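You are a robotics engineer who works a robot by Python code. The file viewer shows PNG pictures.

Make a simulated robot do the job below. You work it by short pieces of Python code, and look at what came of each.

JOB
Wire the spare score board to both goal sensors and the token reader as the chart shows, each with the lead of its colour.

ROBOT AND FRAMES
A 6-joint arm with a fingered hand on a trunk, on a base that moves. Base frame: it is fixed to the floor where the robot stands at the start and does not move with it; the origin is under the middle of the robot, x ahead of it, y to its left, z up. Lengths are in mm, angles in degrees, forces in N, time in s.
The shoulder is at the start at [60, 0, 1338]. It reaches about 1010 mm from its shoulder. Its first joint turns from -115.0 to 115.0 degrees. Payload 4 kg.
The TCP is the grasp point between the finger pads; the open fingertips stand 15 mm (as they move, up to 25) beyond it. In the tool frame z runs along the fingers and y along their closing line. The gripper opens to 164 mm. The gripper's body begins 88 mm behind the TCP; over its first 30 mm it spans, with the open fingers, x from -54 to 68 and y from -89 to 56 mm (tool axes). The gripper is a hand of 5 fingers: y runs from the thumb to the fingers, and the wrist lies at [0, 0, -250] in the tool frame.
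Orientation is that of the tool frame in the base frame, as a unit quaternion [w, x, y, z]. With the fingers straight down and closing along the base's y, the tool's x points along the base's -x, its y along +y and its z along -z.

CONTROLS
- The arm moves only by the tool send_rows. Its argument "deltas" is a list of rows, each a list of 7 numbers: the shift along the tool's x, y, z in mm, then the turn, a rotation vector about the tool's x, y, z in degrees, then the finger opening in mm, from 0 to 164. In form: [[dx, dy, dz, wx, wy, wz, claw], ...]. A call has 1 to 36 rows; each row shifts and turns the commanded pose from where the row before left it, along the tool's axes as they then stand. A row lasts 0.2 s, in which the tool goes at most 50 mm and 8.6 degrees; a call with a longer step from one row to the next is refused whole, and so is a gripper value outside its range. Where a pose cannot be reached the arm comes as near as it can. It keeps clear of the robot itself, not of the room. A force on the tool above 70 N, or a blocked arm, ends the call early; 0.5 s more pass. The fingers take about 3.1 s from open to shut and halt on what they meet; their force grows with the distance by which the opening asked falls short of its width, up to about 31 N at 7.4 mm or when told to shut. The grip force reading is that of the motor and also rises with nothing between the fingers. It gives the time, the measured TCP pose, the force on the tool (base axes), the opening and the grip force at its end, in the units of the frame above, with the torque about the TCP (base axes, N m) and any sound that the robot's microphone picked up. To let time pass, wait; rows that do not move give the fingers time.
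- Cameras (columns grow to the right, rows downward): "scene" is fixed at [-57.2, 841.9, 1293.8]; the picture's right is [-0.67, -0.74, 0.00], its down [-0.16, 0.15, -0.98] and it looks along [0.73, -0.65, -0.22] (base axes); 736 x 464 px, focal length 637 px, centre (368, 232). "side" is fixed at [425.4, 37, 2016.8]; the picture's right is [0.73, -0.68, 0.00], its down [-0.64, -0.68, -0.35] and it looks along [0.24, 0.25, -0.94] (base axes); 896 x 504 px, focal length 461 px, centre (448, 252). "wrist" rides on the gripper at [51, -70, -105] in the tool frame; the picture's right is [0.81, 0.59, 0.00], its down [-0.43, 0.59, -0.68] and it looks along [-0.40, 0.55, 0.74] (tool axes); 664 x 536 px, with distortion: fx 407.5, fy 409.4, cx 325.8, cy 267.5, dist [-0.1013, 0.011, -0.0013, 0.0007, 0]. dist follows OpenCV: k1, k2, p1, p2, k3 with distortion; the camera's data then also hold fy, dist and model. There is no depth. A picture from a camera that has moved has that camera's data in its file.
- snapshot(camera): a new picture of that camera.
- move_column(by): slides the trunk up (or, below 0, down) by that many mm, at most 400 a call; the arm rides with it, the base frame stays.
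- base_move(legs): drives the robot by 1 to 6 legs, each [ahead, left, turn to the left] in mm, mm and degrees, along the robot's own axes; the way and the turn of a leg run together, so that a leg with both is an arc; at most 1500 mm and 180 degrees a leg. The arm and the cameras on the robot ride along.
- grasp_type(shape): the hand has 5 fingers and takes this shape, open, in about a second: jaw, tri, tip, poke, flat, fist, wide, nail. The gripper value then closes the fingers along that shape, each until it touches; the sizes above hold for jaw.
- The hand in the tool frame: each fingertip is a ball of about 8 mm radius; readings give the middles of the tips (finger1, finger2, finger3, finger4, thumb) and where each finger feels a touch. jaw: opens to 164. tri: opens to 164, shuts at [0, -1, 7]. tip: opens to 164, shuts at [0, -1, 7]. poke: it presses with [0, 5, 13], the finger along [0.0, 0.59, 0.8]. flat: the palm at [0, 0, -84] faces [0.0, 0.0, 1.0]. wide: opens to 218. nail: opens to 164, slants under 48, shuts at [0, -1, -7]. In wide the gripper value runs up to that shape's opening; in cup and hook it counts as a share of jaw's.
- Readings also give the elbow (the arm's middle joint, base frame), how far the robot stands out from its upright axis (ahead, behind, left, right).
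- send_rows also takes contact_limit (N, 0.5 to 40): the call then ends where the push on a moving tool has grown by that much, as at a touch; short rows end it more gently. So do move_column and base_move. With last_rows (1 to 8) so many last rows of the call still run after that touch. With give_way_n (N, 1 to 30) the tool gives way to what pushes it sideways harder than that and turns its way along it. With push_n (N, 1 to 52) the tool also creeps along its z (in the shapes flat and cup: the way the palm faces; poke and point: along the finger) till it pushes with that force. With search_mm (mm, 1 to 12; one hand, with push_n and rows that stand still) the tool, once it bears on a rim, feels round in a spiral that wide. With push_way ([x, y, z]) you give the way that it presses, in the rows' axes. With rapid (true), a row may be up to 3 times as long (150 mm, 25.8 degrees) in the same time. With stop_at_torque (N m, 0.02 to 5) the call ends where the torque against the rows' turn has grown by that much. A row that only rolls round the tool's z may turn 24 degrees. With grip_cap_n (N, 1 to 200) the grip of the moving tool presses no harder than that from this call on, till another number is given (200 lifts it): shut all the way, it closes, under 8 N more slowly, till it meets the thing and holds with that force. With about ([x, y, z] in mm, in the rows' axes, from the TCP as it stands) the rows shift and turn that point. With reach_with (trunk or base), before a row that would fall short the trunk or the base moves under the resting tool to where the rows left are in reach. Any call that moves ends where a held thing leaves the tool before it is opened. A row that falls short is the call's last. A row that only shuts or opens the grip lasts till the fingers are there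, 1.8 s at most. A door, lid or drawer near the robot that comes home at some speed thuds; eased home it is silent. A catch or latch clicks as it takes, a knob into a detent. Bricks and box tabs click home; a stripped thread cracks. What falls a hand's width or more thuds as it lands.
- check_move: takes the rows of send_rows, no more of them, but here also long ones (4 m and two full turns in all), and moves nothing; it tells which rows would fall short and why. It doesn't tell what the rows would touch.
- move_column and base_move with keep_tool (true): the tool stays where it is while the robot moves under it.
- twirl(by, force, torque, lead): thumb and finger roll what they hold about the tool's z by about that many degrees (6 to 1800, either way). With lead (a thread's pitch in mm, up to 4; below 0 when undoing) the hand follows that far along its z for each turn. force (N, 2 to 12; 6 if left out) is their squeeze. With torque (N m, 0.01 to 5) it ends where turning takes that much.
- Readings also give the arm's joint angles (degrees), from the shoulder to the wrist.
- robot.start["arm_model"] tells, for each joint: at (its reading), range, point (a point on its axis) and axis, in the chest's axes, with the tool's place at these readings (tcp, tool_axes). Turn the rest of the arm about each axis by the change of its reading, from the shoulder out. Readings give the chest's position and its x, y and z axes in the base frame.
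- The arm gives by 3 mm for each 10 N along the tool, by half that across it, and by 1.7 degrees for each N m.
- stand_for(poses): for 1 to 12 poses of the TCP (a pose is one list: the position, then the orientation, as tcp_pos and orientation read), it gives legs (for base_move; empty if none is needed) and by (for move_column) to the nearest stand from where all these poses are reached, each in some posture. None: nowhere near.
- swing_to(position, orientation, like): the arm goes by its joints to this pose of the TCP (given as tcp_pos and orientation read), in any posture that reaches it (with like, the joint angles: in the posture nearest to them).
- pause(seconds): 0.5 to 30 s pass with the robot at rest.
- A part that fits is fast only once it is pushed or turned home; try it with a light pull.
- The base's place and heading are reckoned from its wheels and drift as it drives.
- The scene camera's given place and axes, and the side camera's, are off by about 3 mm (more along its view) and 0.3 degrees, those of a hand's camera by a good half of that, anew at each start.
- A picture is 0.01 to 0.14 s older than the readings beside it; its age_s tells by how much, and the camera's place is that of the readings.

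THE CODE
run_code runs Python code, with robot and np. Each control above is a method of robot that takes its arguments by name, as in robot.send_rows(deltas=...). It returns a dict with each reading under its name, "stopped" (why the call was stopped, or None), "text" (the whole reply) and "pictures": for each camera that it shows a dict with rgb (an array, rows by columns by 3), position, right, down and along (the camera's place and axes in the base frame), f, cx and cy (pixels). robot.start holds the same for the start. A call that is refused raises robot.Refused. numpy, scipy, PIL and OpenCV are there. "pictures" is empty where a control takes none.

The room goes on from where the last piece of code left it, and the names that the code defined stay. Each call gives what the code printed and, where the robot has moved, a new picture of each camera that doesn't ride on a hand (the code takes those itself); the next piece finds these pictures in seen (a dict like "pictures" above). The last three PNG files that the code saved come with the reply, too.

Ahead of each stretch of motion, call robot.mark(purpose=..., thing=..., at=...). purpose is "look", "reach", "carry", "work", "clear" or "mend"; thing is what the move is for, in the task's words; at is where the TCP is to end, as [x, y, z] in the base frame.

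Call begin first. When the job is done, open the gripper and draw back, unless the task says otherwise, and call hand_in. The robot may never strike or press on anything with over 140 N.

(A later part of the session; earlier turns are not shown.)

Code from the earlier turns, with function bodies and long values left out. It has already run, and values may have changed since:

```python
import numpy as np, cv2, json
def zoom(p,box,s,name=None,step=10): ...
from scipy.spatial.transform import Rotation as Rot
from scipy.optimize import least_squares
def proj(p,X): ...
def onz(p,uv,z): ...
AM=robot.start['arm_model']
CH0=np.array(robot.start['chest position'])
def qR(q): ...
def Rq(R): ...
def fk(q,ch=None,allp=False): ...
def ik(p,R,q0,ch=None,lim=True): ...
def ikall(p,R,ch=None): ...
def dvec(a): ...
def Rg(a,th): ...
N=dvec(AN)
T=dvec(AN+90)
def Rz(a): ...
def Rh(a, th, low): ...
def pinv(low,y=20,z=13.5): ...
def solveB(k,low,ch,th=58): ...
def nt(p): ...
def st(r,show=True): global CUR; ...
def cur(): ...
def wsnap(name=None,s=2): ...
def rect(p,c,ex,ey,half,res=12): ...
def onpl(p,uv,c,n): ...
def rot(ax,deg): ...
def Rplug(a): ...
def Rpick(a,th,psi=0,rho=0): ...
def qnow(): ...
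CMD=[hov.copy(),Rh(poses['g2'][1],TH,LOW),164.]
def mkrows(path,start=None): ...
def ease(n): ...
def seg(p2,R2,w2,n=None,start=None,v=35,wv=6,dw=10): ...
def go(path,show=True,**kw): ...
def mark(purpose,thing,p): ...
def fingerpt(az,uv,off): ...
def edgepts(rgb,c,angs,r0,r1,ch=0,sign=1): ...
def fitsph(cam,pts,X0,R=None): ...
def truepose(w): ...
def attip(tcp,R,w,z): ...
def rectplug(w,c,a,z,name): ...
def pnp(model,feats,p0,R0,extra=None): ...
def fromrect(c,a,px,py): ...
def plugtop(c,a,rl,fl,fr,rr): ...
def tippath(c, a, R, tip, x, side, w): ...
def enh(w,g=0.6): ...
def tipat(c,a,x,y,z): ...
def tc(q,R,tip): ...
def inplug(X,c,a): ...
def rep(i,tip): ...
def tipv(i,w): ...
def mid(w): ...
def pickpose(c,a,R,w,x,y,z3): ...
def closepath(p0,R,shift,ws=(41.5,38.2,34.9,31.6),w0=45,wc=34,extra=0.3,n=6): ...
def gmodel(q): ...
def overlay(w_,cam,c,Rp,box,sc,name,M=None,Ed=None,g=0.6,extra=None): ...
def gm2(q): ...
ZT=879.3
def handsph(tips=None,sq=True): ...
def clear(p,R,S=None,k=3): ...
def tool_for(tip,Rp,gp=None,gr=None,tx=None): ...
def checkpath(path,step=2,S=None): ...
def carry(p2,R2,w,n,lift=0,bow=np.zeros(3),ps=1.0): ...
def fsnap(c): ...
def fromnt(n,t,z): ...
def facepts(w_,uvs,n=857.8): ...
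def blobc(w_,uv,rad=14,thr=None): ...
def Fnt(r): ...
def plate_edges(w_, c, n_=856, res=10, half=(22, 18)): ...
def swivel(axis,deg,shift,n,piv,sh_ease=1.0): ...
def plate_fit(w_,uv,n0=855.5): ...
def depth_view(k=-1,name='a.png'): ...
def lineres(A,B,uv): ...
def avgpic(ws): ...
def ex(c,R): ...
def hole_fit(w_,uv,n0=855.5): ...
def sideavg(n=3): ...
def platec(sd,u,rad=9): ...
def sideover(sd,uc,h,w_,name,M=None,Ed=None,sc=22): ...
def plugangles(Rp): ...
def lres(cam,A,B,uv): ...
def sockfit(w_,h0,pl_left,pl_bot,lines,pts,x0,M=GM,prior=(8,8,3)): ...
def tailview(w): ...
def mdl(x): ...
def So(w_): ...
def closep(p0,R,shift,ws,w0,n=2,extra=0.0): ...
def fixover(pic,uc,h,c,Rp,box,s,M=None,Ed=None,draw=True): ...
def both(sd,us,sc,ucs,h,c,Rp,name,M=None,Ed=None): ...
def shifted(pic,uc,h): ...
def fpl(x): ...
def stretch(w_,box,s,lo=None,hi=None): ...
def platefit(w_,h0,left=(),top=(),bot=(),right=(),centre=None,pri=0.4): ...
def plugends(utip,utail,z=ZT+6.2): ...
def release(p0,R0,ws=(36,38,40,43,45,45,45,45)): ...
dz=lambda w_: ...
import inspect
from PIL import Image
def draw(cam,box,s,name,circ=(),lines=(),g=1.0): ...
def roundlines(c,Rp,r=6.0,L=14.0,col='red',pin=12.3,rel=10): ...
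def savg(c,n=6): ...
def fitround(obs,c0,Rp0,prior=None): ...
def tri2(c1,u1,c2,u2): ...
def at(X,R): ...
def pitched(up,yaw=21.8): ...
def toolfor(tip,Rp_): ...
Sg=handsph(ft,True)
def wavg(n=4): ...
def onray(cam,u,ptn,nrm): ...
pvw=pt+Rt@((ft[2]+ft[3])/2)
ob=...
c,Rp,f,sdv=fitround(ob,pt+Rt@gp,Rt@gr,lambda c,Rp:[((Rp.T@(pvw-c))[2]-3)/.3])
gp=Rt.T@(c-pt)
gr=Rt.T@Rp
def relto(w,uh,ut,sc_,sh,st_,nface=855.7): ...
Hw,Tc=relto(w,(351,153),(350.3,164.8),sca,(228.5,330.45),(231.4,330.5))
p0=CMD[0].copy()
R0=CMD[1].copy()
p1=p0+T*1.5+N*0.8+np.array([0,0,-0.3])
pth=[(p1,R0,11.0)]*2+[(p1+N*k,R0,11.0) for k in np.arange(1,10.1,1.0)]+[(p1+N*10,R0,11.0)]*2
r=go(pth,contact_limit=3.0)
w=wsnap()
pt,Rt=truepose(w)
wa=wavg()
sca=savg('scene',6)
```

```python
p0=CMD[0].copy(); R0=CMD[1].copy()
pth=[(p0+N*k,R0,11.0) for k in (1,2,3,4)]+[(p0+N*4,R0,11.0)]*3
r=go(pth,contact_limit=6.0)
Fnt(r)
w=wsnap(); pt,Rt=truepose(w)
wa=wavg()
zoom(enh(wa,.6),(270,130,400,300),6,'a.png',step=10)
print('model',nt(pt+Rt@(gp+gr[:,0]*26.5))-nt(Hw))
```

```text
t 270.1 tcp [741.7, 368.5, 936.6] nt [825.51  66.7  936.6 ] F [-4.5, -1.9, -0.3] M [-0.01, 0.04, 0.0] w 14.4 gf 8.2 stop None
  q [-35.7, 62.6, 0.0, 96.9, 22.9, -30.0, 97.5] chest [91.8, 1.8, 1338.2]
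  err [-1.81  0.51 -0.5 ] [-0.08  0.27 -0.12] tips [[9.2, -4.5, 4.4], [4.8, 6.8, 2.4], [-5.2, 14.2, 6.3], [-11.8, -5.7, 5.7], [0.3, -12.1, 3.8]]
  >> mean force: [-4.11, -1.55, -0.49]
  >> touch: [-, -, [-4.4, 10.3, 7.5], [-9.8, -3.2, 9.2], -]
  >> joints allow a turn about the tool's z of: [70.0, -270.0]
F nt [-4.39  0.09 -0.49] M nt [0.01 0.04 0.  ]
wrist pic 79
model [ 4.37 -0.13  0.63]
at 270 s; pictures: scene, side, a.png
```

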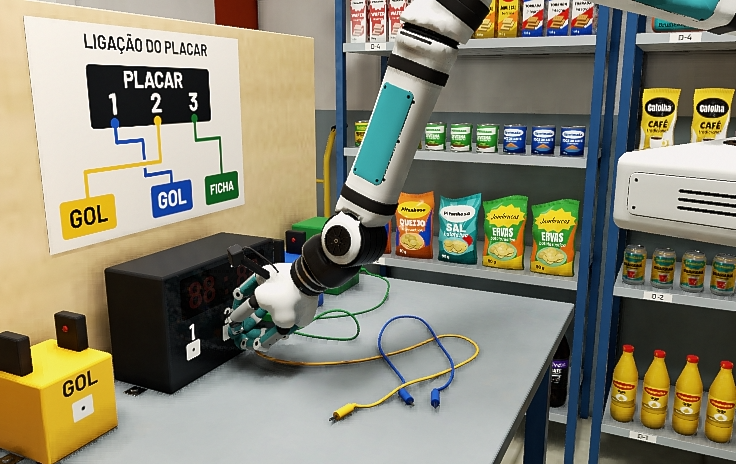

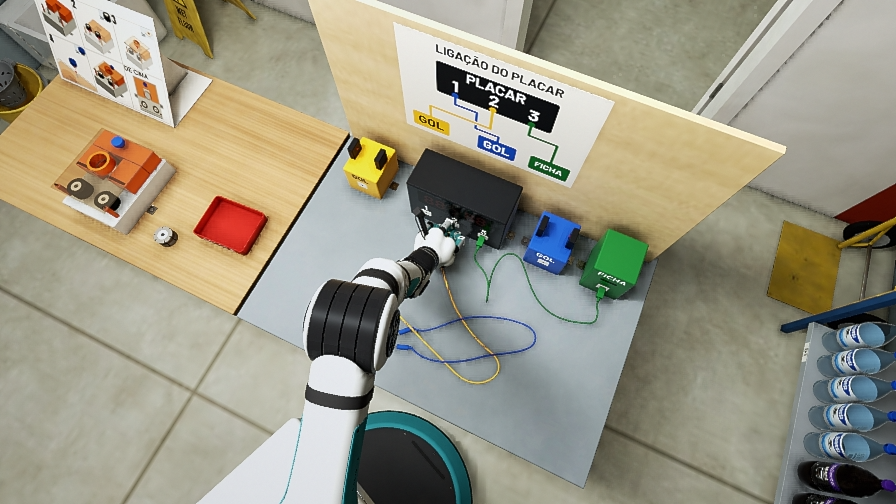

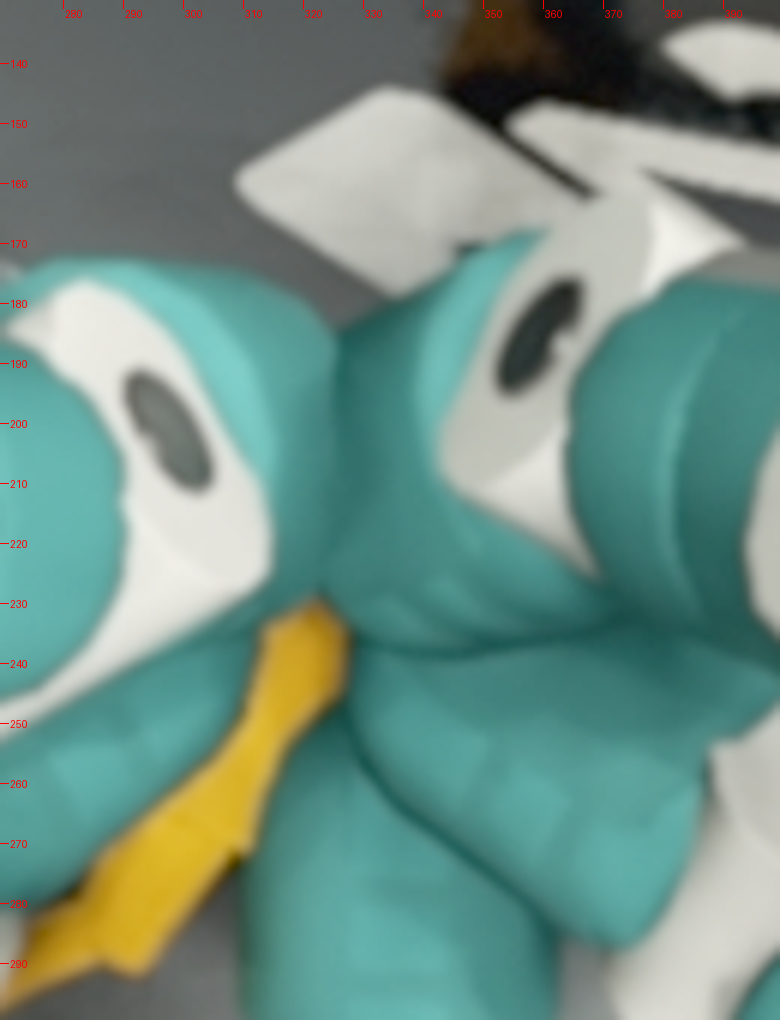

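```python
def Rax(ax,deg): return Rot.from_rotvec(np.array(ax)/np.linalg.norm(ax)*np.radians(deg)).as_matrix()
def swv(deg,shift,n,piv,ax=None):
    p0=CMD[0].copy(); R0=CMD[1].copy(); X0=p0+R0@piv; out=[]
    for k in range(1,n+1):
        s=k/n; s=0.5*s+0.5*(3*s*s-2*s**3)
        R=Rax(T if ax is None else ax,-deg*s)@R0
        out.append((X0+np.array(shift)*s-R@piv,R,CMD[2]))
    return out
piv=np.array([-8,3.8,7.5])
print('pinch rel hole',nt(pt+Rt@piv)-nt(Hw),nt(cur()[0]+cur()[1]@piv)-nt(Hw))
pth=swv(22,np.array([0,0,3.5])-N*1.0,12,piv); pth+=[pth[-1]]*3
checkpath(pth,4,Sg)
way=pth[6][1].T@N
mark('work','yellow lead plug into score board socket 2',pth[-1][0])
r=go(pth,push_n=2.5,push_way=[float(x) for x in way])
print(r['text'][:600])
Fnt(r)
w=wsnap(); pt,Rt=truepose(w)
wa=wavg(); sca=savg('scene',6); sda=savg('side',6)
zoom(enh(wa,.6),(240,130,420,320),5,'a.png',step=10)
zoom(enh(sca,.6),(218,312,278,352),18,'b.png',step=2)
zoom(enh(sda,.6),(435,210,475,250),20,'c.png',step=2)
print('pinch rel hole',nt(pt+Rt@piv)-nt(Hw),nt(cur()[0]+cur()[1]@piv)-nt(Hw))
```

```text
pinch rel hole [-31.96  -0.75  -2.53] [-30.24   0.23  -2.49]
max step 0.6 2.3
0 [827.  66. 937.] [-36.  63.  97.  22. -32.  98.] 0.0 [(12.3, 'dj0', 'score'), (12.4, 'tip0', 'score')]
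4 [825.  66. 938.] [-36.  66.  98.  19. -43. 102.] 0.0 [(15.1, 'tip0', 'score'), (17.6, 'tip4', 'score')]
8 [823.  66. 939.] [-37.  70.  98.  18. -55. 104.] 0.0 [(18.3, 'tip0', 'score'), (19.9, 'tip4', 'score')]
12 [822.  66. 940.] [-37.  72.  97.  17. -61. 105.] 0.0 [(19.9, 'tip0', 'score'), (21.1, 'tip4', 'score')]
14 [822.  66. 940.] [-37.  72.  97.  17. -61. 105.] 0.0 [(19.9, 'tip0', 'score'), (21.1, 'tip4', 'score')]
every row is in reach
fingertips at the last pose, as now bent (base frame): [[744.0, 371.0, 948.0], [745.0, 361.0, 941.0], [745.0, 357.0, 929.0], [738.0, 377.0, 929.0], [739.0, 380.0, 942.0]]
t 273.6 tcp [746.1, 369.9, 940.6] nt [830.11  66.37 940.6 ] F [0.3, 0.6, 0.5] M [0.0, 0.01, 0.02] w 10.6 gf 0.0 stop None
  q [-37.1, 72.2, 0.0, 96.3, 17.6, -60.9, 104.4] chest [91.9, 3.5, 1338.4]
  err [7.53 3.89 0.85] [-0.09 -0.32 -0.29] tips [[13.0, -3.3, 5.8], [8.6, 11.0, 6.5], [-8.3, 11.5, 7.7], [-13.2, -3.8, 6.5], [-0.6, -13.8, 6.6]]
  >> mean force: [-0.16, 0.37, -0.14]
  >> joints allow a turn about the tool's z of: [60.0, -270.0]
clock: 273.6
tcp_pos: [746.1, 369.9, 940.6]
orientation: [-0.194, 0.809, 0.021, 0.554]
ft_force: [0.3, 0.6, 0.5]
mean force: [-0.16, 0.37, -0.14]
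torque: [0.0, 0.01, 0.02]
width: 10.6
finger_force: 0.0
shape: jaw
fingertips: [[13.0, -3.3, 5.8], [8.6, 11.0, 6.5], [-8.3, 11.5, 7.7], [-13.2, -3.8, 6.5], [-0.6, -13.8, 6.6]]
joint angles: [-37.1, 72.2, 0.0, 96.3, 17.6, -60.9, 104.4]
elbow: [428.8, 209.8, 1411.8]
joints allow a turn about the tool's z of: [60.0, -270.0]
trunk travel left (down, up): [-866.0, 124.0]
robot x, y, heading: [90.4, 4.5, -0.0]
stands out: [679.0, 317.0, 414.0, 308.0]
chest
F nt [-0.01  0.4  -0.14] M nt [0.   0.01 0.02]
wrist pic 80
pinch rel hole [-22.71  -0.12   1.1 ] [-21.21  -0.17   2.38]
at 274 s; pictures: scene, side, a.png, b.png, c.png
```

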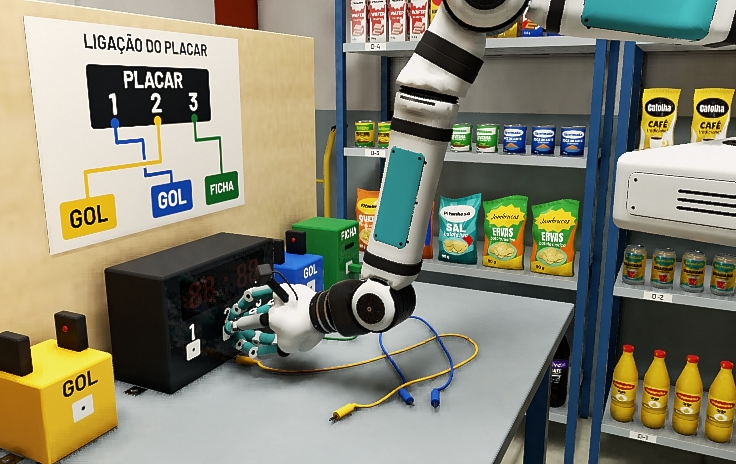

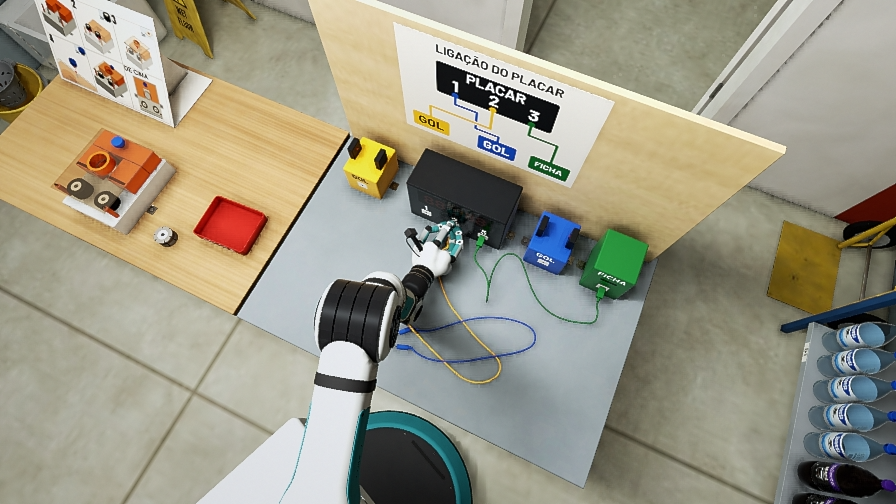

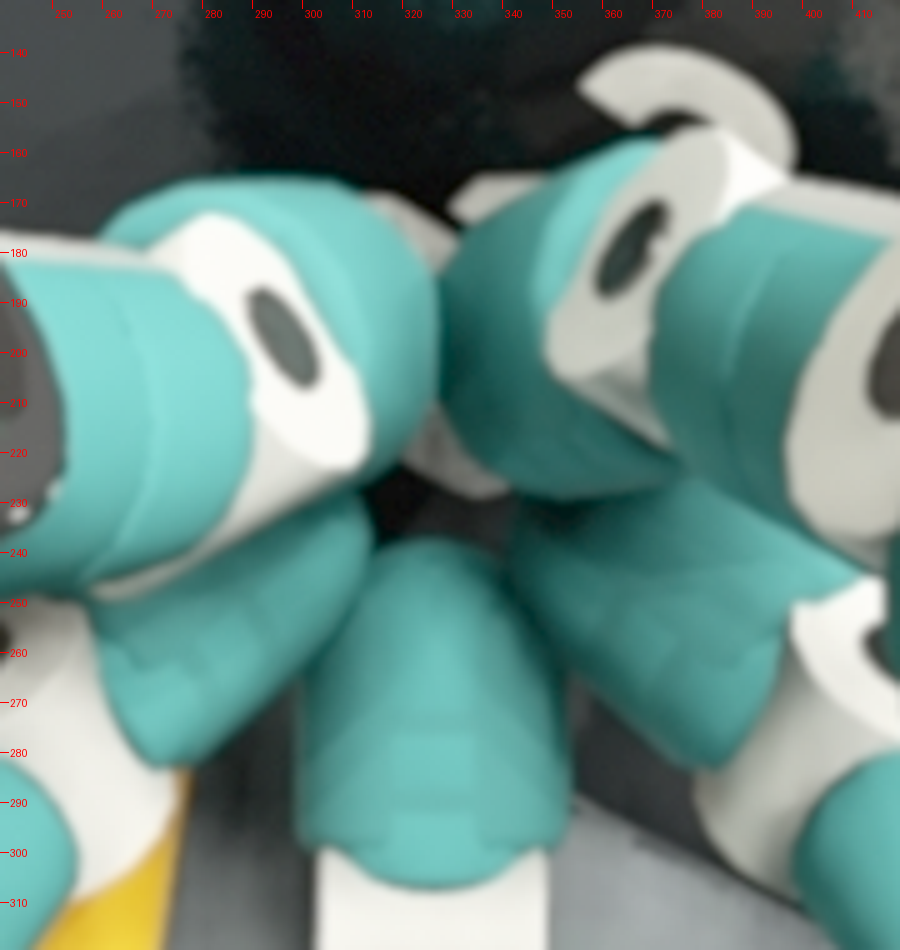

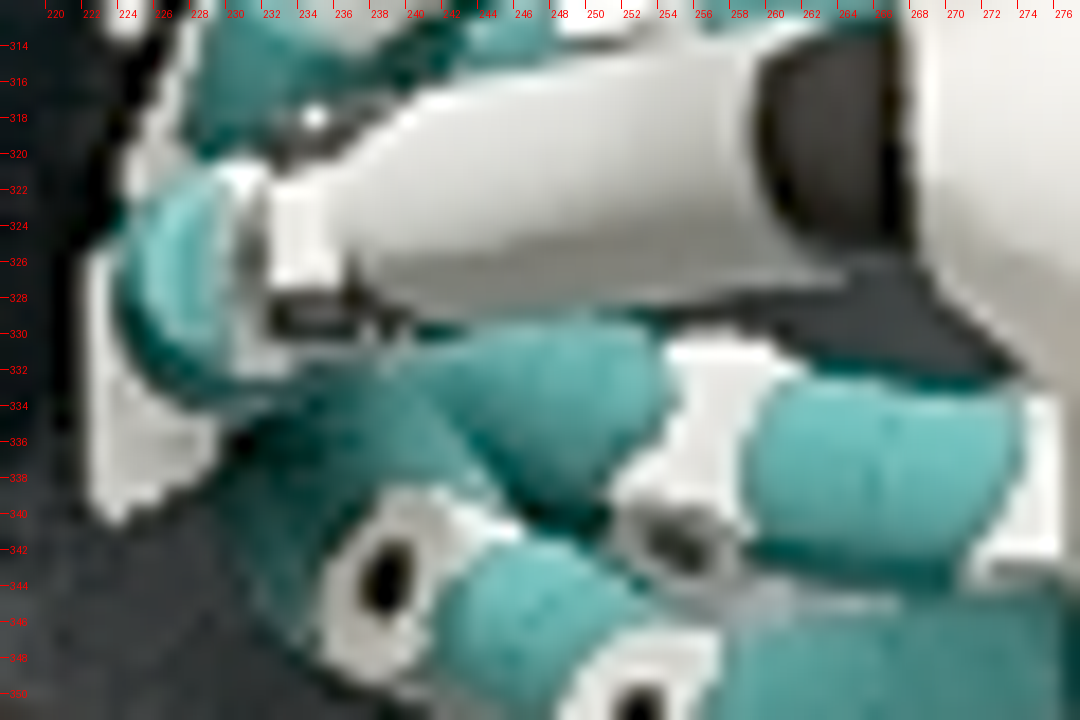

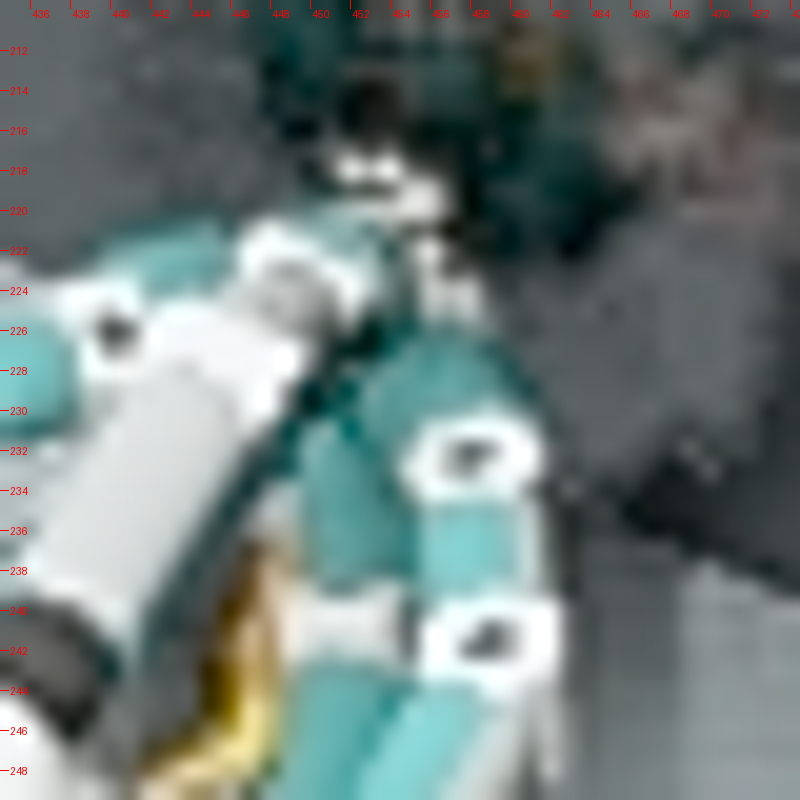

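```python
zoom(enh(sca,.6),(222,340,292,385),15,'b.png',step=2)
zoom(enh(wa,.7),(180,230,400,460),4,'a.png',step=10)
B=np.array([-0.951,0.309,0])
def Rout(a,tilt=0,az=162):
    # tool z down, tool azimuth az along heading a, leaning back by tilt
    f=dvec(a); l=dvec(a+90); z=np.array([0,0,-1.])
    e=np.array([np.cos(np.radians(az)),np.sin(np.radians(az)),0]); ez=np.array([0,0,1.]); 
    Mt=np.c_[e,np.cross(ez,e),ez]; Mw=np.c_[f,np.cross(z,f),z]
    return Rax(l,-tilt)@Mw@Mt.T
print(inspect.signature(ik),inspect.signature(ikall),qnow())
for az in (162,90):
    for nm,p_,a_,tl in (('y1',fromnt(790,65,894),25,0),('s2',fromnt(822,65,936),21.8,20),('y2',np.array([524,345,894.]),97,0),('sy',fromnt(822,336,936),21.8,20),('b1',np.array([505,255,894.]),125,0),('sb',fromnt(822,-180,936),21.8,20),('s1',fromnt(822,146,936),21.8,20)):
        print(az,nm,[np.round(q_[0] if isinstance(q_,tuple) else q_).tolist() for q_ in ikall(p_,Rout(a_,tl,az))][:4])
```

```text
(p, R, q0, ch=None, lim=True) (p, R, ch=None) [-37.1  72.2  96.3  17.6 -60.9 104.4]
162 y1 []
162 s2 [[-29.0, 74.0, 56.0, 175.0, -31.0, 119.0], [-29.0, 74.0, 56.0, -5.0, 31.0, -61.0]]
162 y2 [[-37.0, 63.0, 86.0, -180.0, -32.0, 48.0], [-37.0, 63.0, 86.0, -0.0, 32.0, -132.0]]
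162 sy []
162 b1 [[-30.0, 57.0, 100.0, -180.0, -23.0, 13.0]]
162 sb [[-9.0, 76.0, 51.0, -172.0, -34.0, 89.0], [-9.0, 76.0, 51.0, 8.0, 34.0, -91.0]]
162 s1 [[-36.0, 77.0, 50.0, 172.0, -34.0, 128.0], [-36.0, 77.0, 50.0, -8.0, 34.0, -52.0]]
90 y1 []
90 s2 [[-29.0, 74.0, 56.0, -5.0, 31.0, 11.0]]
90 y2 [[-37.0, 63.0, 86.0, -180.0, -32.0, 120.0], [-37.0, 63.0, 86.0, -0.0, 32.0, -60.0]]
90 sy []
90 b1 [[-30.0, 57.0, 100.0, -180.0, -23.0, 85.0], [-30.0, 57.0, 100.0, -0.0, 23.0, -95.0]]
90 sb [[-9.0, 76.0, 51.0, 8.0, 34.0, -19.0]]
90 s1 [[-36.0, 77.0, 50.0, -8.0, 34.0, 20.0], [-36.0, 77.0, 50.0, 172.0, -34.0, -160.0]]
at 274 s; pictures: b.png, a.png
```

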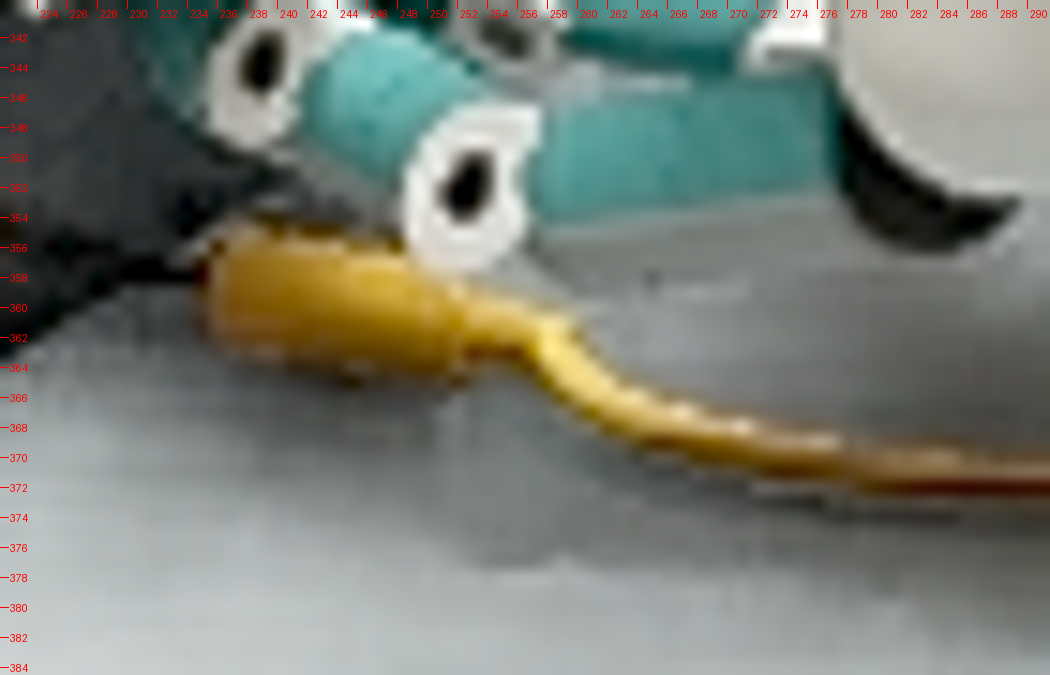

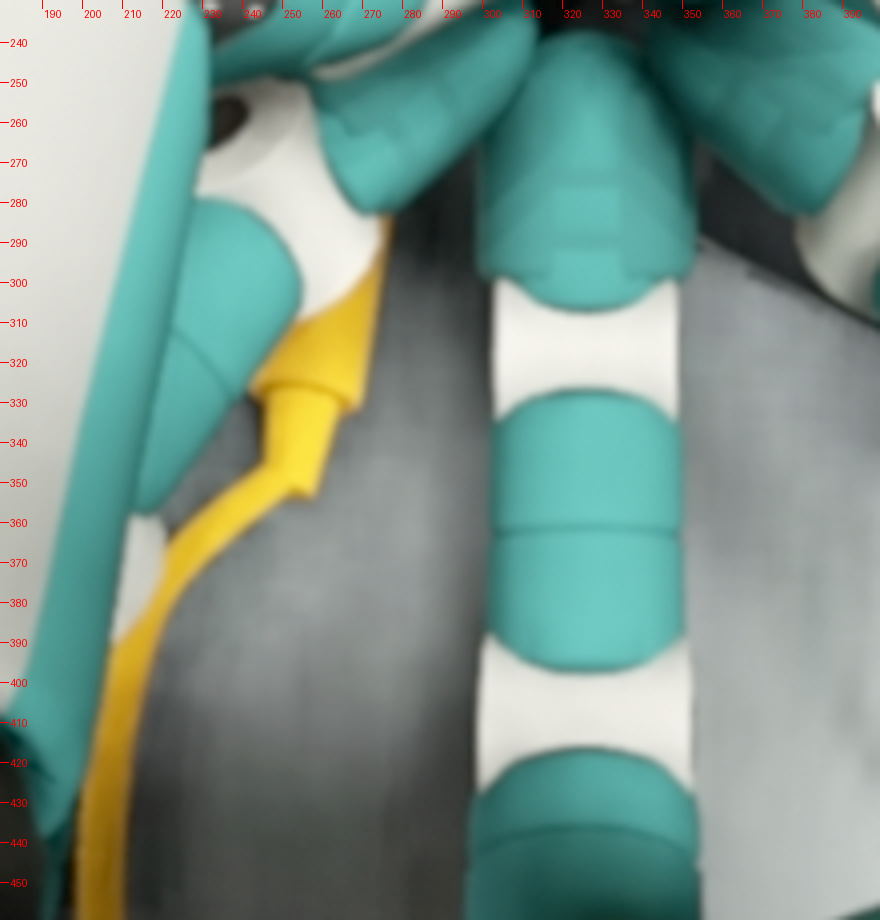

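```python
a=onz(w,(255.5,331),ZT+6); b=onz(w,(252.5,350),ZT+6); print('rear',nt(a),'tail',nt(b))
offs=np.array([-4.4,-1.4])
for u in ((235.5,359),(251,361.3),(257.3,361.8)): print(nt(onz(sca,np.array(u)-offs,ZT+6)))
rectplug(enh(wa,.8),a+dvec(36)*14,36,ZT+6,'a.png')
# knuckles, w=10.6 : f4 dots in the scene + circle of finger plane
def dotfit(u,i,side):
    az=np.radians([342,54,126,198,270][i]); e=np.array([np.cos(az),np.sin(az),0]); t=np.array([-e[1],e[0],0])
    o=np.array(sca['position']); d=onz(sca,np.array(u)-offs,0)-o
    nrm=Rt@t; s=((pt+nrm*side-o)@nrm)/(d@nrm); X=Rt.T@(o+d*s-pt); return X@e,X[2]
print('f4 dj',dotfit((239,343.7),3,9.7),'mj',dotfit((252.8,352),3,10))
print([ (n_,np.round(c_,1),r_) for n_,c_,r_ in Sg[:8]])
print(CH0,CUR['chest position'],AM if len(str(AM))<1500 else '')
```

```text
rear [813.02  62.21 885.3 ] tail [804.84  61.25 885.3 ]
[840.91  70.28 885.3 ]
[814.47  66.63 885.3 ]
[804.78  63.86 885.3 ]
2 14.2 2.7 -8.6 926.4
2 25 -1.6 -14.0 918.0
3 13.7 7.0 7.3 926.7
3 25 6.0 14.4 918.0
f4 dj (np.float64(30.763692476544936), np.float64(-7.905386426887854)) mj (np.float64(46.92470193685708), np.float64(-37.59660734022756))
[('tip0', array([ 9.2, -4.5,  4.4]), 9), ('dj0', array([ 25.4,  -9.8, -10.6]), 10), ('mj0', array([ 47.8, -15.5, -39. ]), 11), ('base0', array([ 43.7, -14.2, -86. ]), 11), ('tip1', array([4.8, 6.8, 2.4]), 9), ('dj1', array([16.6, 23. , -6.6]), 10), ('mj1', array([ 29.5,  40.6, -39. ]), 11), ('base1', array([ 27. ,  37.2, -86. ]), 11)]
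[   1.8    0.8 1338.3] [91.9, 3.5, 1338.4] {'at': [26.02, 7.15, 0.0, 114.14, -0.06, 58.7, -115.95], 'range': [[-112.0, 112.0], [-18.0, 155.0], [0.0, 0.0], [2.0, 147.0], [-164.0, 164.0], [-81.0, 81.0], [-172.0, 172.0]], 'point': [[58.9, -0.3, -99.6], [58.8, -0.4, 0.4], [70.5, -6.2, 105.4], [132.7, -36.7, 345.6], [250.2, -94.0, 311.8], [461.5, -197.0, 169.2], [461.5, -197.1, 99.2]], 'axis': [[0.0009, 0.0003, -1.0], [0.4387, 0.8986, 0.0006], [0.0, 0.0, 0.0], [0.4387, 0.8986, 0.0006], [0.7684, -0.3748, -0.5188], [0.4382, 0.8989, -0.0002], [0.0007, -0.0006, -1.0]], 'slides': [False, False, False, False, False, False, False], 'tcp': [461.6, -197.2, -80.8], 'tool_axes': [[-1.0, 0.0008, -0.0007], [0.0008, 1.0, -0.0006], [0.0007, -0.0006, -1.0]]}
at 274 s; pictures: a.png
```

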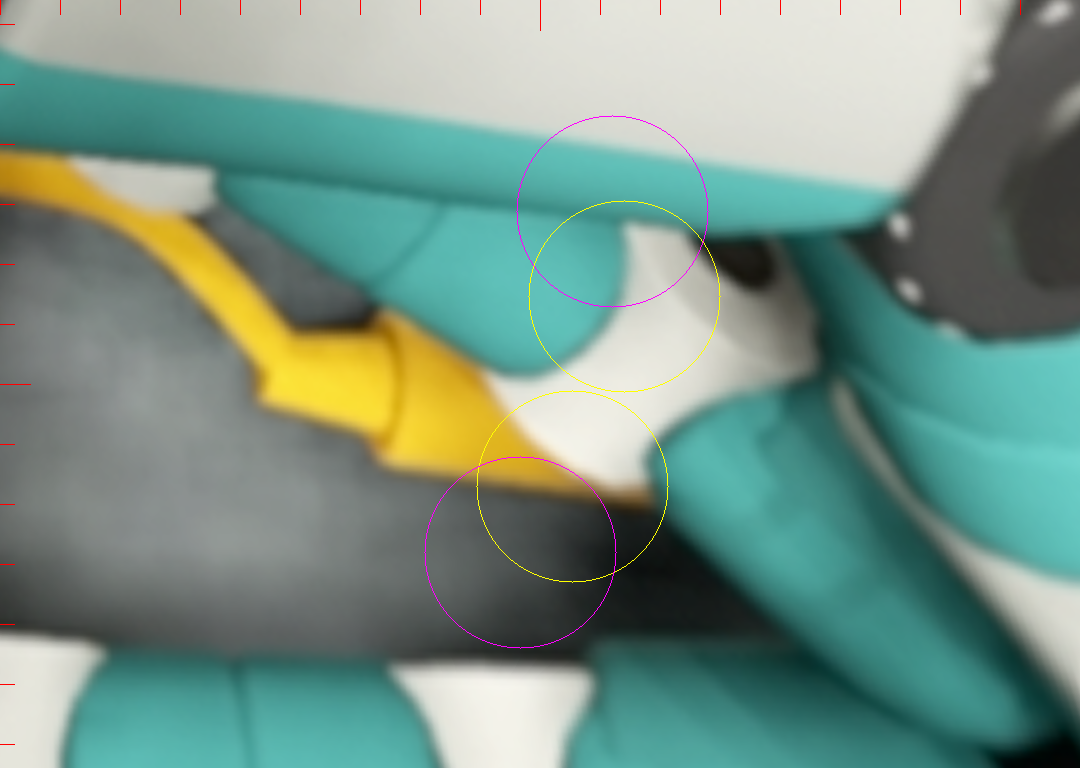

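```python
ch=np.array(CUR['chest position'])
for az in (162,90):
    for nm,p_,a_,tl in (('y1',fromnt(791,59,894),27.5,0),('s2',fromnt(805,65,936),21.8,15),('y2',np.array([524,335,894.]),97,0),('sy',fromnt(812,336,936),21.8,15),('b1',np.array([505,255,894.]),125,0),('sb',fromnt(812,-180,936),21.8,15),('s1',fromnt(812,146,936),21.8,15)):
        print(az,nm,[np.round(q_[0] if isinstance(q_,tuple) else q_).tolist() for q_ in ikall(p_,Rout(a_,tl,az),ch)][:4])
print(Rout(21.8,15)[:,2]@N)
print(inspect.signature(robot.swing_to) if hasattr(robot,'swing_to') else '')
```

```text
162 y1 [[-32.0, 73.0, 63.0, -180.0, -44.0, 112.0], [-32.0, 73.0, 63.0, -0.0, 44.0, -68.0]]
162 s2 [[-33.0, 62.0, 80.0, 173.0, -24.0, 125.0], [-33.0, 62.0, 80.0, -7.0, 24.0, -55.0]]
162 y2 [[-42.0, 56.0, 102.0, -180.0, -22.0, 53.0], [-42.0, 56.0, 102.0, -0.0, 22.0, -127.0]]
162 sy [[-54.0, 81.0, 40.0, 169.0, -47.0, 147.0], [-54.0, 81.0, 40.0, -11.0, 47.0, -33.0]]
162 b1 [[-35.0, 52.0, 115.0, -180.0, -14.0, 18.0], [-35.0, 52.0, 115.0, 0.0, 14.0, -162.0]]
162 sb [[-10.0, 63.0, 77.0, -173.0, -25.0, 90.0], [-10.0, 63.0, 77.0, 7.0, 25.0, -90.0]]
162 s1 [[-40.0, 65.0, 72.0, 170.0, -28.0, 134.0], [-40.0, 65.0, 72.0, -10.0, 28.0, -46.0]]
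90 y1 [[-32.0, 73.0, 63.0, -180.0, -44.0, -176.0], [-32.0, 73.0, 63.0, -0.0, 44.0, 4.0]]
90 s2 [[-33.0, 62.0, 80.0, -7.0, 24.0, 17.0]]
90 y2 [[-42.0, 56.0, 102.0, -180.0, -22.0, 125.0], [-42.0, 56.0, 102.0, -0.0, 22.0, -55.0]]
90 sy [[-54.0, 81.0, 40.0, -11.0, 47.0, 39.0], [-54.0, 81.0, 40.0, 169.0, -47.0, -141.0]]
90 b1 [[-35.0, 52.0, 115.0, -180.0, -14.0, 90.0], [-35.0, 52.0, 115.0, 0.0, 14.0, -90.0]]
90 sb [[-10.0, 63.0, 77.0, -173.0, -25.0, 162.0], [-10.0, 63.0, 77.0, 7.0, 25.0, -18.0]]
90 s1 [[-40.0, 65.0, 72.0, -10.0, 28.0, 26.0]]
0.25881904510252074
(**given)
at 274 s; pictures: none, as the robot has not moved
```

```python
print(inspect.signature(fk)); q0=qnow(); print(fk(q0,ch)[0],cur()[0],pt)
CMD[0]=(pt+cur()[0])/2; CMD[1]=Rt.copy()
def outpose(c,a,w_,x,y,z,R=None):
    # TCP such that the reported middle of tips 3/4 lies at plug coords (x,y), z over the table
    R=Rout(a) if R is None else R
    return np.array(tipat(c,a,x,y,z))-R@mid(w_),R
def jpath(p2,R2,q2,w2,n,bow=np.zeros(3),lead=1.0,wf=None):
    q0=qnow(); ch=np.array(CUR['chest position']); p0=CMD[0].copy()
    dp0=p0-fk(q0,ch)[0]; dR0=Rot.from_matrix(CMD[1]@fk(q0,ch)[1].T).as_rotvec()
    out=[]; q=q0.copy(); qs=[]
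    for k in range(1,n+1):
        s=k/n; e=0.35*s+0.65*(3*s*s-2*s**3)
        p=p0+(p2-p0)*e+bow*np.sin(np.pi*s**lead)**1.0
        qw=q0[3:]+(q2[3:]-q0[3:])*e
        sol=least_squares(lambda x:fk(np.r_[x,qw],ch)[0]+dp0*(1-e)-p,q[:3]); q=np.r_[sol.x,qw]
        R=Rot.from_rotvec(dR0*(1-e)).as_matrix()@fk(q,ch)[1]
        out.append((p,R,CMD[2]+(w2-CMD[2])*(min(1,s*3) if wf is None else wf(s)))); qs.append(q)
    out[-1]=(p2,R2,w2)
    return out,np.array(qs)
y1a=27.5; y1c=np.array(a)+dvec(y1a)*14.5
p2,R2=outpose(y1c,y1a,34,-24,0,30)
q2=[q_ for q_ in ikall(p2,R2,ch) if abs(q_[3])<90][0]; print(nt(p2),q2)
pth,qs=jpath(p2,R2,np.array(q2),34,30,bow=-N*45+np.array([0,0,35]),lead=0.8,wf=lambda s:np.clip((s-.3)*3,0,1))
print(qs[::3])
checkpath(pth,3,So(34))
```

```text
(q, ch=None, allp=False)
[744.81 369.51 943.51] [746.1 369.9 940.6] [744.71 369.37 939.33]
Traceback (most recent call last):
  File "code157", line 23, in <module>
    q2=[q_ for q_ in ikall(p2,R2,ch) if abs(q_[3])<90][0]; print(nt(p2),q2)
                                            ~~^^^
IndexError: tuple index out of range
at 274 s; pictures: none, as the robot has not moved
```

```python
def qfor(p,R):
    qs=[np.array(q_[0] if isinstance(q_,tuple) else q_) for q_ in ikall(p,R,np.array(CUR['chest position']))]
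    return [q_ for q_ in qs if abs(q_[3])<90 and q_[4]>0][0]
q2=qfor(p2,R2); print(nt(p2),q2)
pth,qs=jpath(p2,R2,q2,34,30,bow=-N*45+np.array([0,0,35]),lead=0.8,wf=lambda s:np.clip((s-.3)*3,0,1))
print(qs[::3])
checkpath(pth,2,So(34))
```

```text
[783.44  59.26 916.  ] [-31.72  68.88  67.08  -0.    44.04 -67.79]
[[-37.16  69.57  99.47  17.36 -59.45 102.03]
 [-36.83  63.3  105.51  16.22 -52.69  90.93]
 [-36.    57.9  108.91  14.58 -42.92  74.9 ]
 [-34.85  53.81 109.65  12.58 -30.97  55.29]
 [-33.61  51.56 107.66  10.35 -17.66  33.45]
 [-32.57  51.45 103.1    8.02  -3.8   10.71]
 [-31.89  53.41  96.41   5.74   9.79 -11.58]
 [-31.61  57.02  88.27   3.65  22.28 -32.08]
 [-31.6   61.56  79.6    1.87  32.87 -49.45]
 [-31.69  66.19  71.52   0.56  40.72 -62.34]]
max step 12.0 8.6
0 [819.  66. 947.] [-37.  70.  99.  17. -59. 102.] 0.0 [(15.6, 'tip0', 'score'), (21.4, 'tip1', 'score')]
2 [805.  66. 955.] [-37.  66. 103.  17. -55.  95.] 0.0 [(28.3, 'tip0', 'score'), (33.6, 'tip1', 'score')]
4 [794.  66. 961.] [-37.  62. 107.  16. -50.  86.] 0.0 [(39.0, 'tip0', 'score'), (42.7, 'tip1', 'score')]
6 [784.  65. 965.] [-36.  58. 109.  15. -43.  75.] 0.0 [(47.9, 'dj3', 'table'), (48.5, 'tip0', 'score')]
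8 [776.  65. 967.] [-35.  55. 109.  13. -35.  62.] 0.0 [(52.7, 'dj3', 'table'), (54.1, 'tip1', 'score')]
10 [770.  64. 967.] [-34.  53. 109.  12. -27.  48.] 0.0 [(56.1, 'dj1', 'score'), (57.6, 'dj3', 'table')]
12 [765.  63. 965.] [-34.  52. 107.  11. -18.  33.] 0.0 [(56.6, 'dj1', 'score'), (59.5, 'tip3', 'table')]
14 [763.  63. 962.] [-33.  52. 105.   9.  -8.  18.] 0.0 [(57.0, 'tip4', 'table'), (58.5, 'dj1', 'score')]
16 [761.  62. 958.] [-32.  52. 101.   4.   1.   6.] 0.0 [(53.6, 'tip4', 'table'), (59.2, 'tip3', 'table')]
18 [762.  62. 953.] [-32.  54.  96.   6.  10. -11.] 0.0 [(48.5, 'mj2', 'score'), (50.2, 'tip4', 'table')]
20 [763.  61. 946.] [-32.  56.  91.   4.  18. -25.] 0.0 [(39.1, 'mj2', 'score'), (46.5, 'tip4', 'table')]
22 [766.  60. 940.] [-32.  59.  85.   3.  26. -38.] 0.0 [(32.9, 'mj2', 'score'), (42.1, 'tip4', 'table')]
24 [770.  60. 933.] [-32.  62.  80.   2.  33. -49.] 0.0 [(29.0, 'mj2', 'score'), (36.9, 'tip0', 'table')]
26 [775.  60. 926.] [-32.  65.  74.   1.  38. -59.] 0.0 [(26.2, 'mj2', 'score'), (31.0, 'tip0', 'table')]
28 [780.  59. 919.] [-32.  68.  69.   0.  43. -65.] 0.0 [(19.7, 'mj3', 'score'), (23.3, 'mj2', 'score')]
29 [783.  59. 916.] [-32.  69.  67.  -0.  44. -68.] 0.0 [(14.8, 'mj3', 'score'), (19.5, 'body', 'score')]
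every row is in reach
fingertips at the last pose, as now bent (base frame): [[693.0, 340.0, 911.0], [696.0, 356.0, 910.0], [711.0, 358.0, 910.0], [719.0, 344.0, 910.0], [708.0, 332.0, 909.0]]
at 274 s; pictures: scene, side
```

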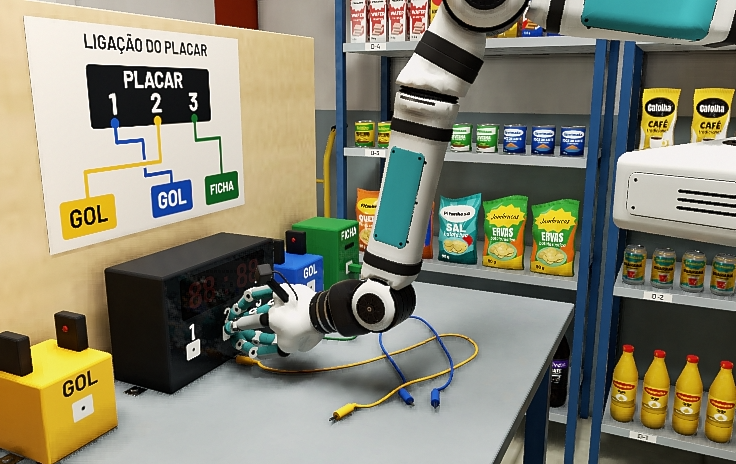

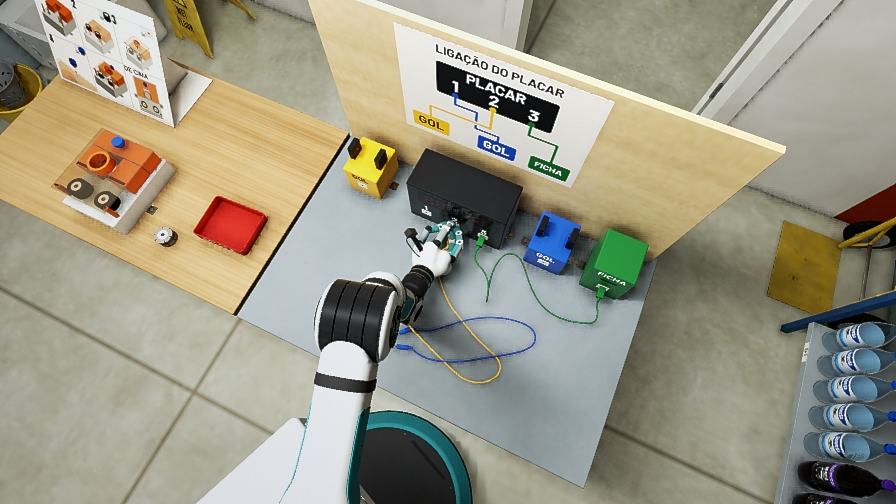

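```python
pth,qs=jpath(p2,R2,q2,34,33,bow=-N*42+np.array([0,0,30]),lead=0.8,wf=lambda s:np.clip((s-.3)*3,0,1))
mark('mend','dropped yellow lead plug',p2)
r=go(pth+[pth[-1]])
w=wsnap(); pt,Rt=truepose(w); print(pt,CMD[0])
Image.fromarray(enh(w,.7)['rgb']).save('b.png')
rectplug(enh(w,.7),y1c-dvec(y1a)*10,y1a,ZT+6,'a.png')
```

```text
t 280.5 tcp [704.8, 346.5, 916.5] nt [783.08  59.98 916.5 ] F [-0.4, 0.4, 0.0] M [-0.04, 0.01, -0.04] w 33.9 gf 0.0 stop None
  q [-31.7, 68.3, 0.0, 67.7, 0.0, 43.9, -67.5] chest [93.9, 3.4, 1337.9]
  err [-0.6   0.53  0.5 ] [-0.11 -0.01 -0.21] tips [[23.3, -8.2, 6.5], [15.0, 20.4, 7.3], [-13.6, 21.0, 6.8], [-23.3, -6.7, 6.3], [0.2, -25.3, 5.2]]
  >> joints allow a turn about the tool's z of: [240.0, -100.0]
wrist pic 81
[705.69 346.39 915.94] [705.4  345.97 916.  ]
2 25.0 -13.5 14.9 909.2
2 25 -13.5 14.8 909.2
3 24.2 -14.2 -14.1 909.2
3 25 -13.6 -14.5 909.2
at 281 s; pictures: scene, side, b.png, a.png
```

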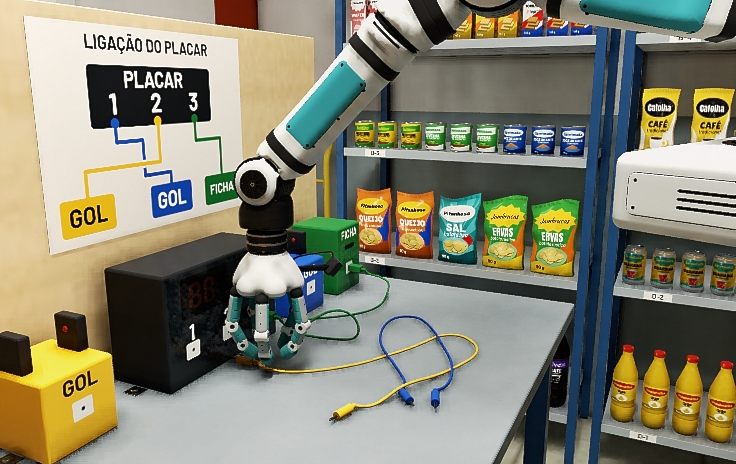

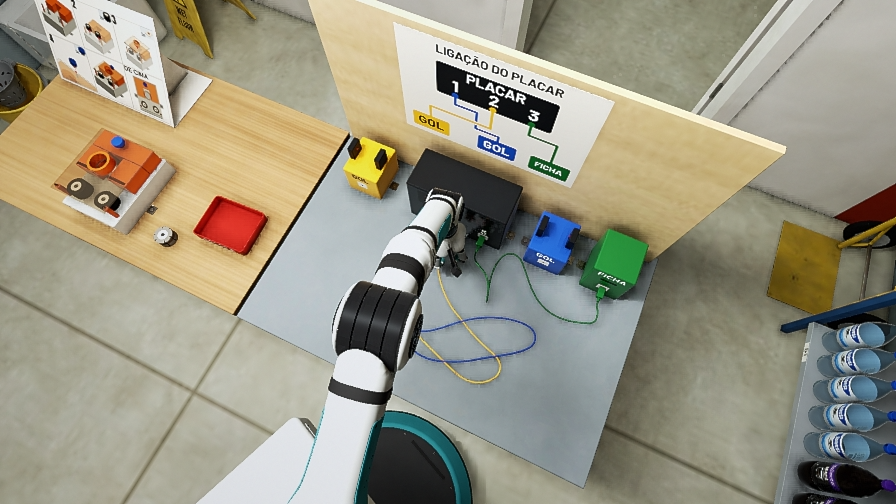

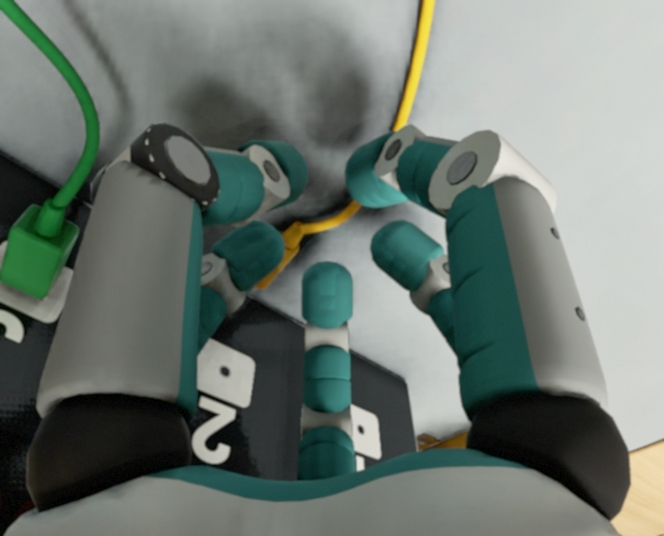

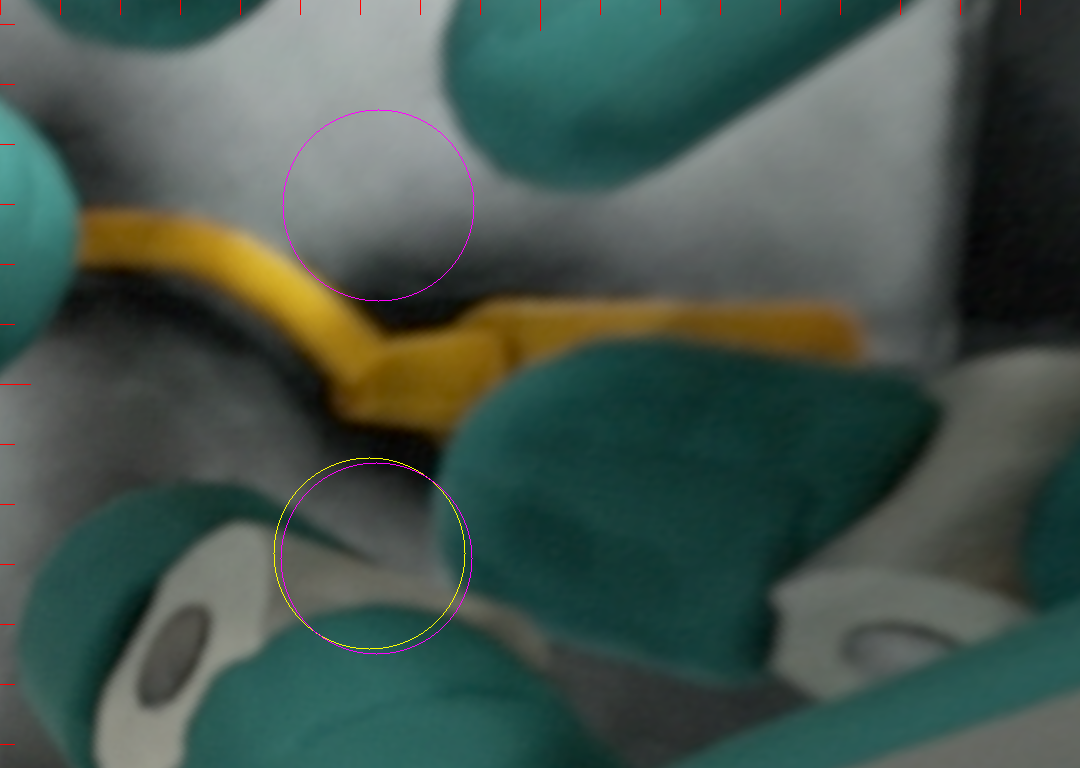

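```python
CMD[0]=(pt+cur()[0])/2
y1c=np.array(tipat(y1c,y1a,-0.9,0.2,6)); y1a-=1.0
pa,R2=outpose(y1c,y1a,34,-21,0,14); pb,_=outpose(y1c,y1a,34,-21,0,4)
mark('mend','dropped yellow lead plug',pb)
pth=seg(pa,R2,34,n=4)+[(pa+(pb-pa)*k/10,R2,34) for k in range(1,11)]
r=go(pth,contact_limit=1.8)
w=wsnap(); pt,Rt=truepose(w); print(pt,CMD[0])
rectplug(enh(w,.6),y1c-dvec(y1a)*10,y1a,ZT+6,'a.png')
for i,t in enumerate(CUR['fingertips']): print(i+1,inplug(pt+Rt@np.array(t),y1c,y1a))
zoom(enh(savg('scene'),.6),(222,335,302,385),14,'b.png',step=2)
```

```text
t 283.2 tcp [707.3, 348.5, 896.2] nt [786.14  60.91 896.2 ] F [0.4, 0.9, -0.1] M [0.03, -0.02, 0.0] w 33.9 gf 0.1 stop stopped in row 11: the force on the tool changed by as much as was asked; the commanded pose now lies on the row's line, as far along as the tool got
  q [-31.7, 71.3, 0.0, 65.2, 0.0, 43.3, -66.9] chest [93.6, 3.3, 1337.9]
  err [0.45 0.74 6.2 ] [ 0.01 -0.11  0.22] tips [[23.3, -8.2, 6.5], [15.0, 20.4, 7.3], [-13.6, 21.0, 6.8], [-23.3, -6.7, 6.3], [0.2, -25.3, 5.2]]
  >> touch: [-, -, [-15.6, 18.2, 15.7], -, -]
  >> joints allow a turn about the tool's z of: [240.0, -100.0]
  >> stopped in row 11: the force on the tool changed by as much as was asked; the commanded pose now lies on the row's line, as far along as the tool got
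wrist pic 82
[708.03 348.68 895.61] [707.3 348.5 896.2]
2 25.0 -9.6 15.1 888.9
2 25 -9.6 15.1 888.9
3 24.2 -10.1 -13.9 889.0
3 25 -9.4 -14.3 889.0
1 [-64.43  -0.41   9.76]
2 [-47.8   24.3    8.98]
3 [-20.38  16.15   9.54]
4 [-19.59 -13.18  10.06]
5 [-47.64 -23.74  11.11]
at 283 s; pictures: scene, side, a.png, b.png
```

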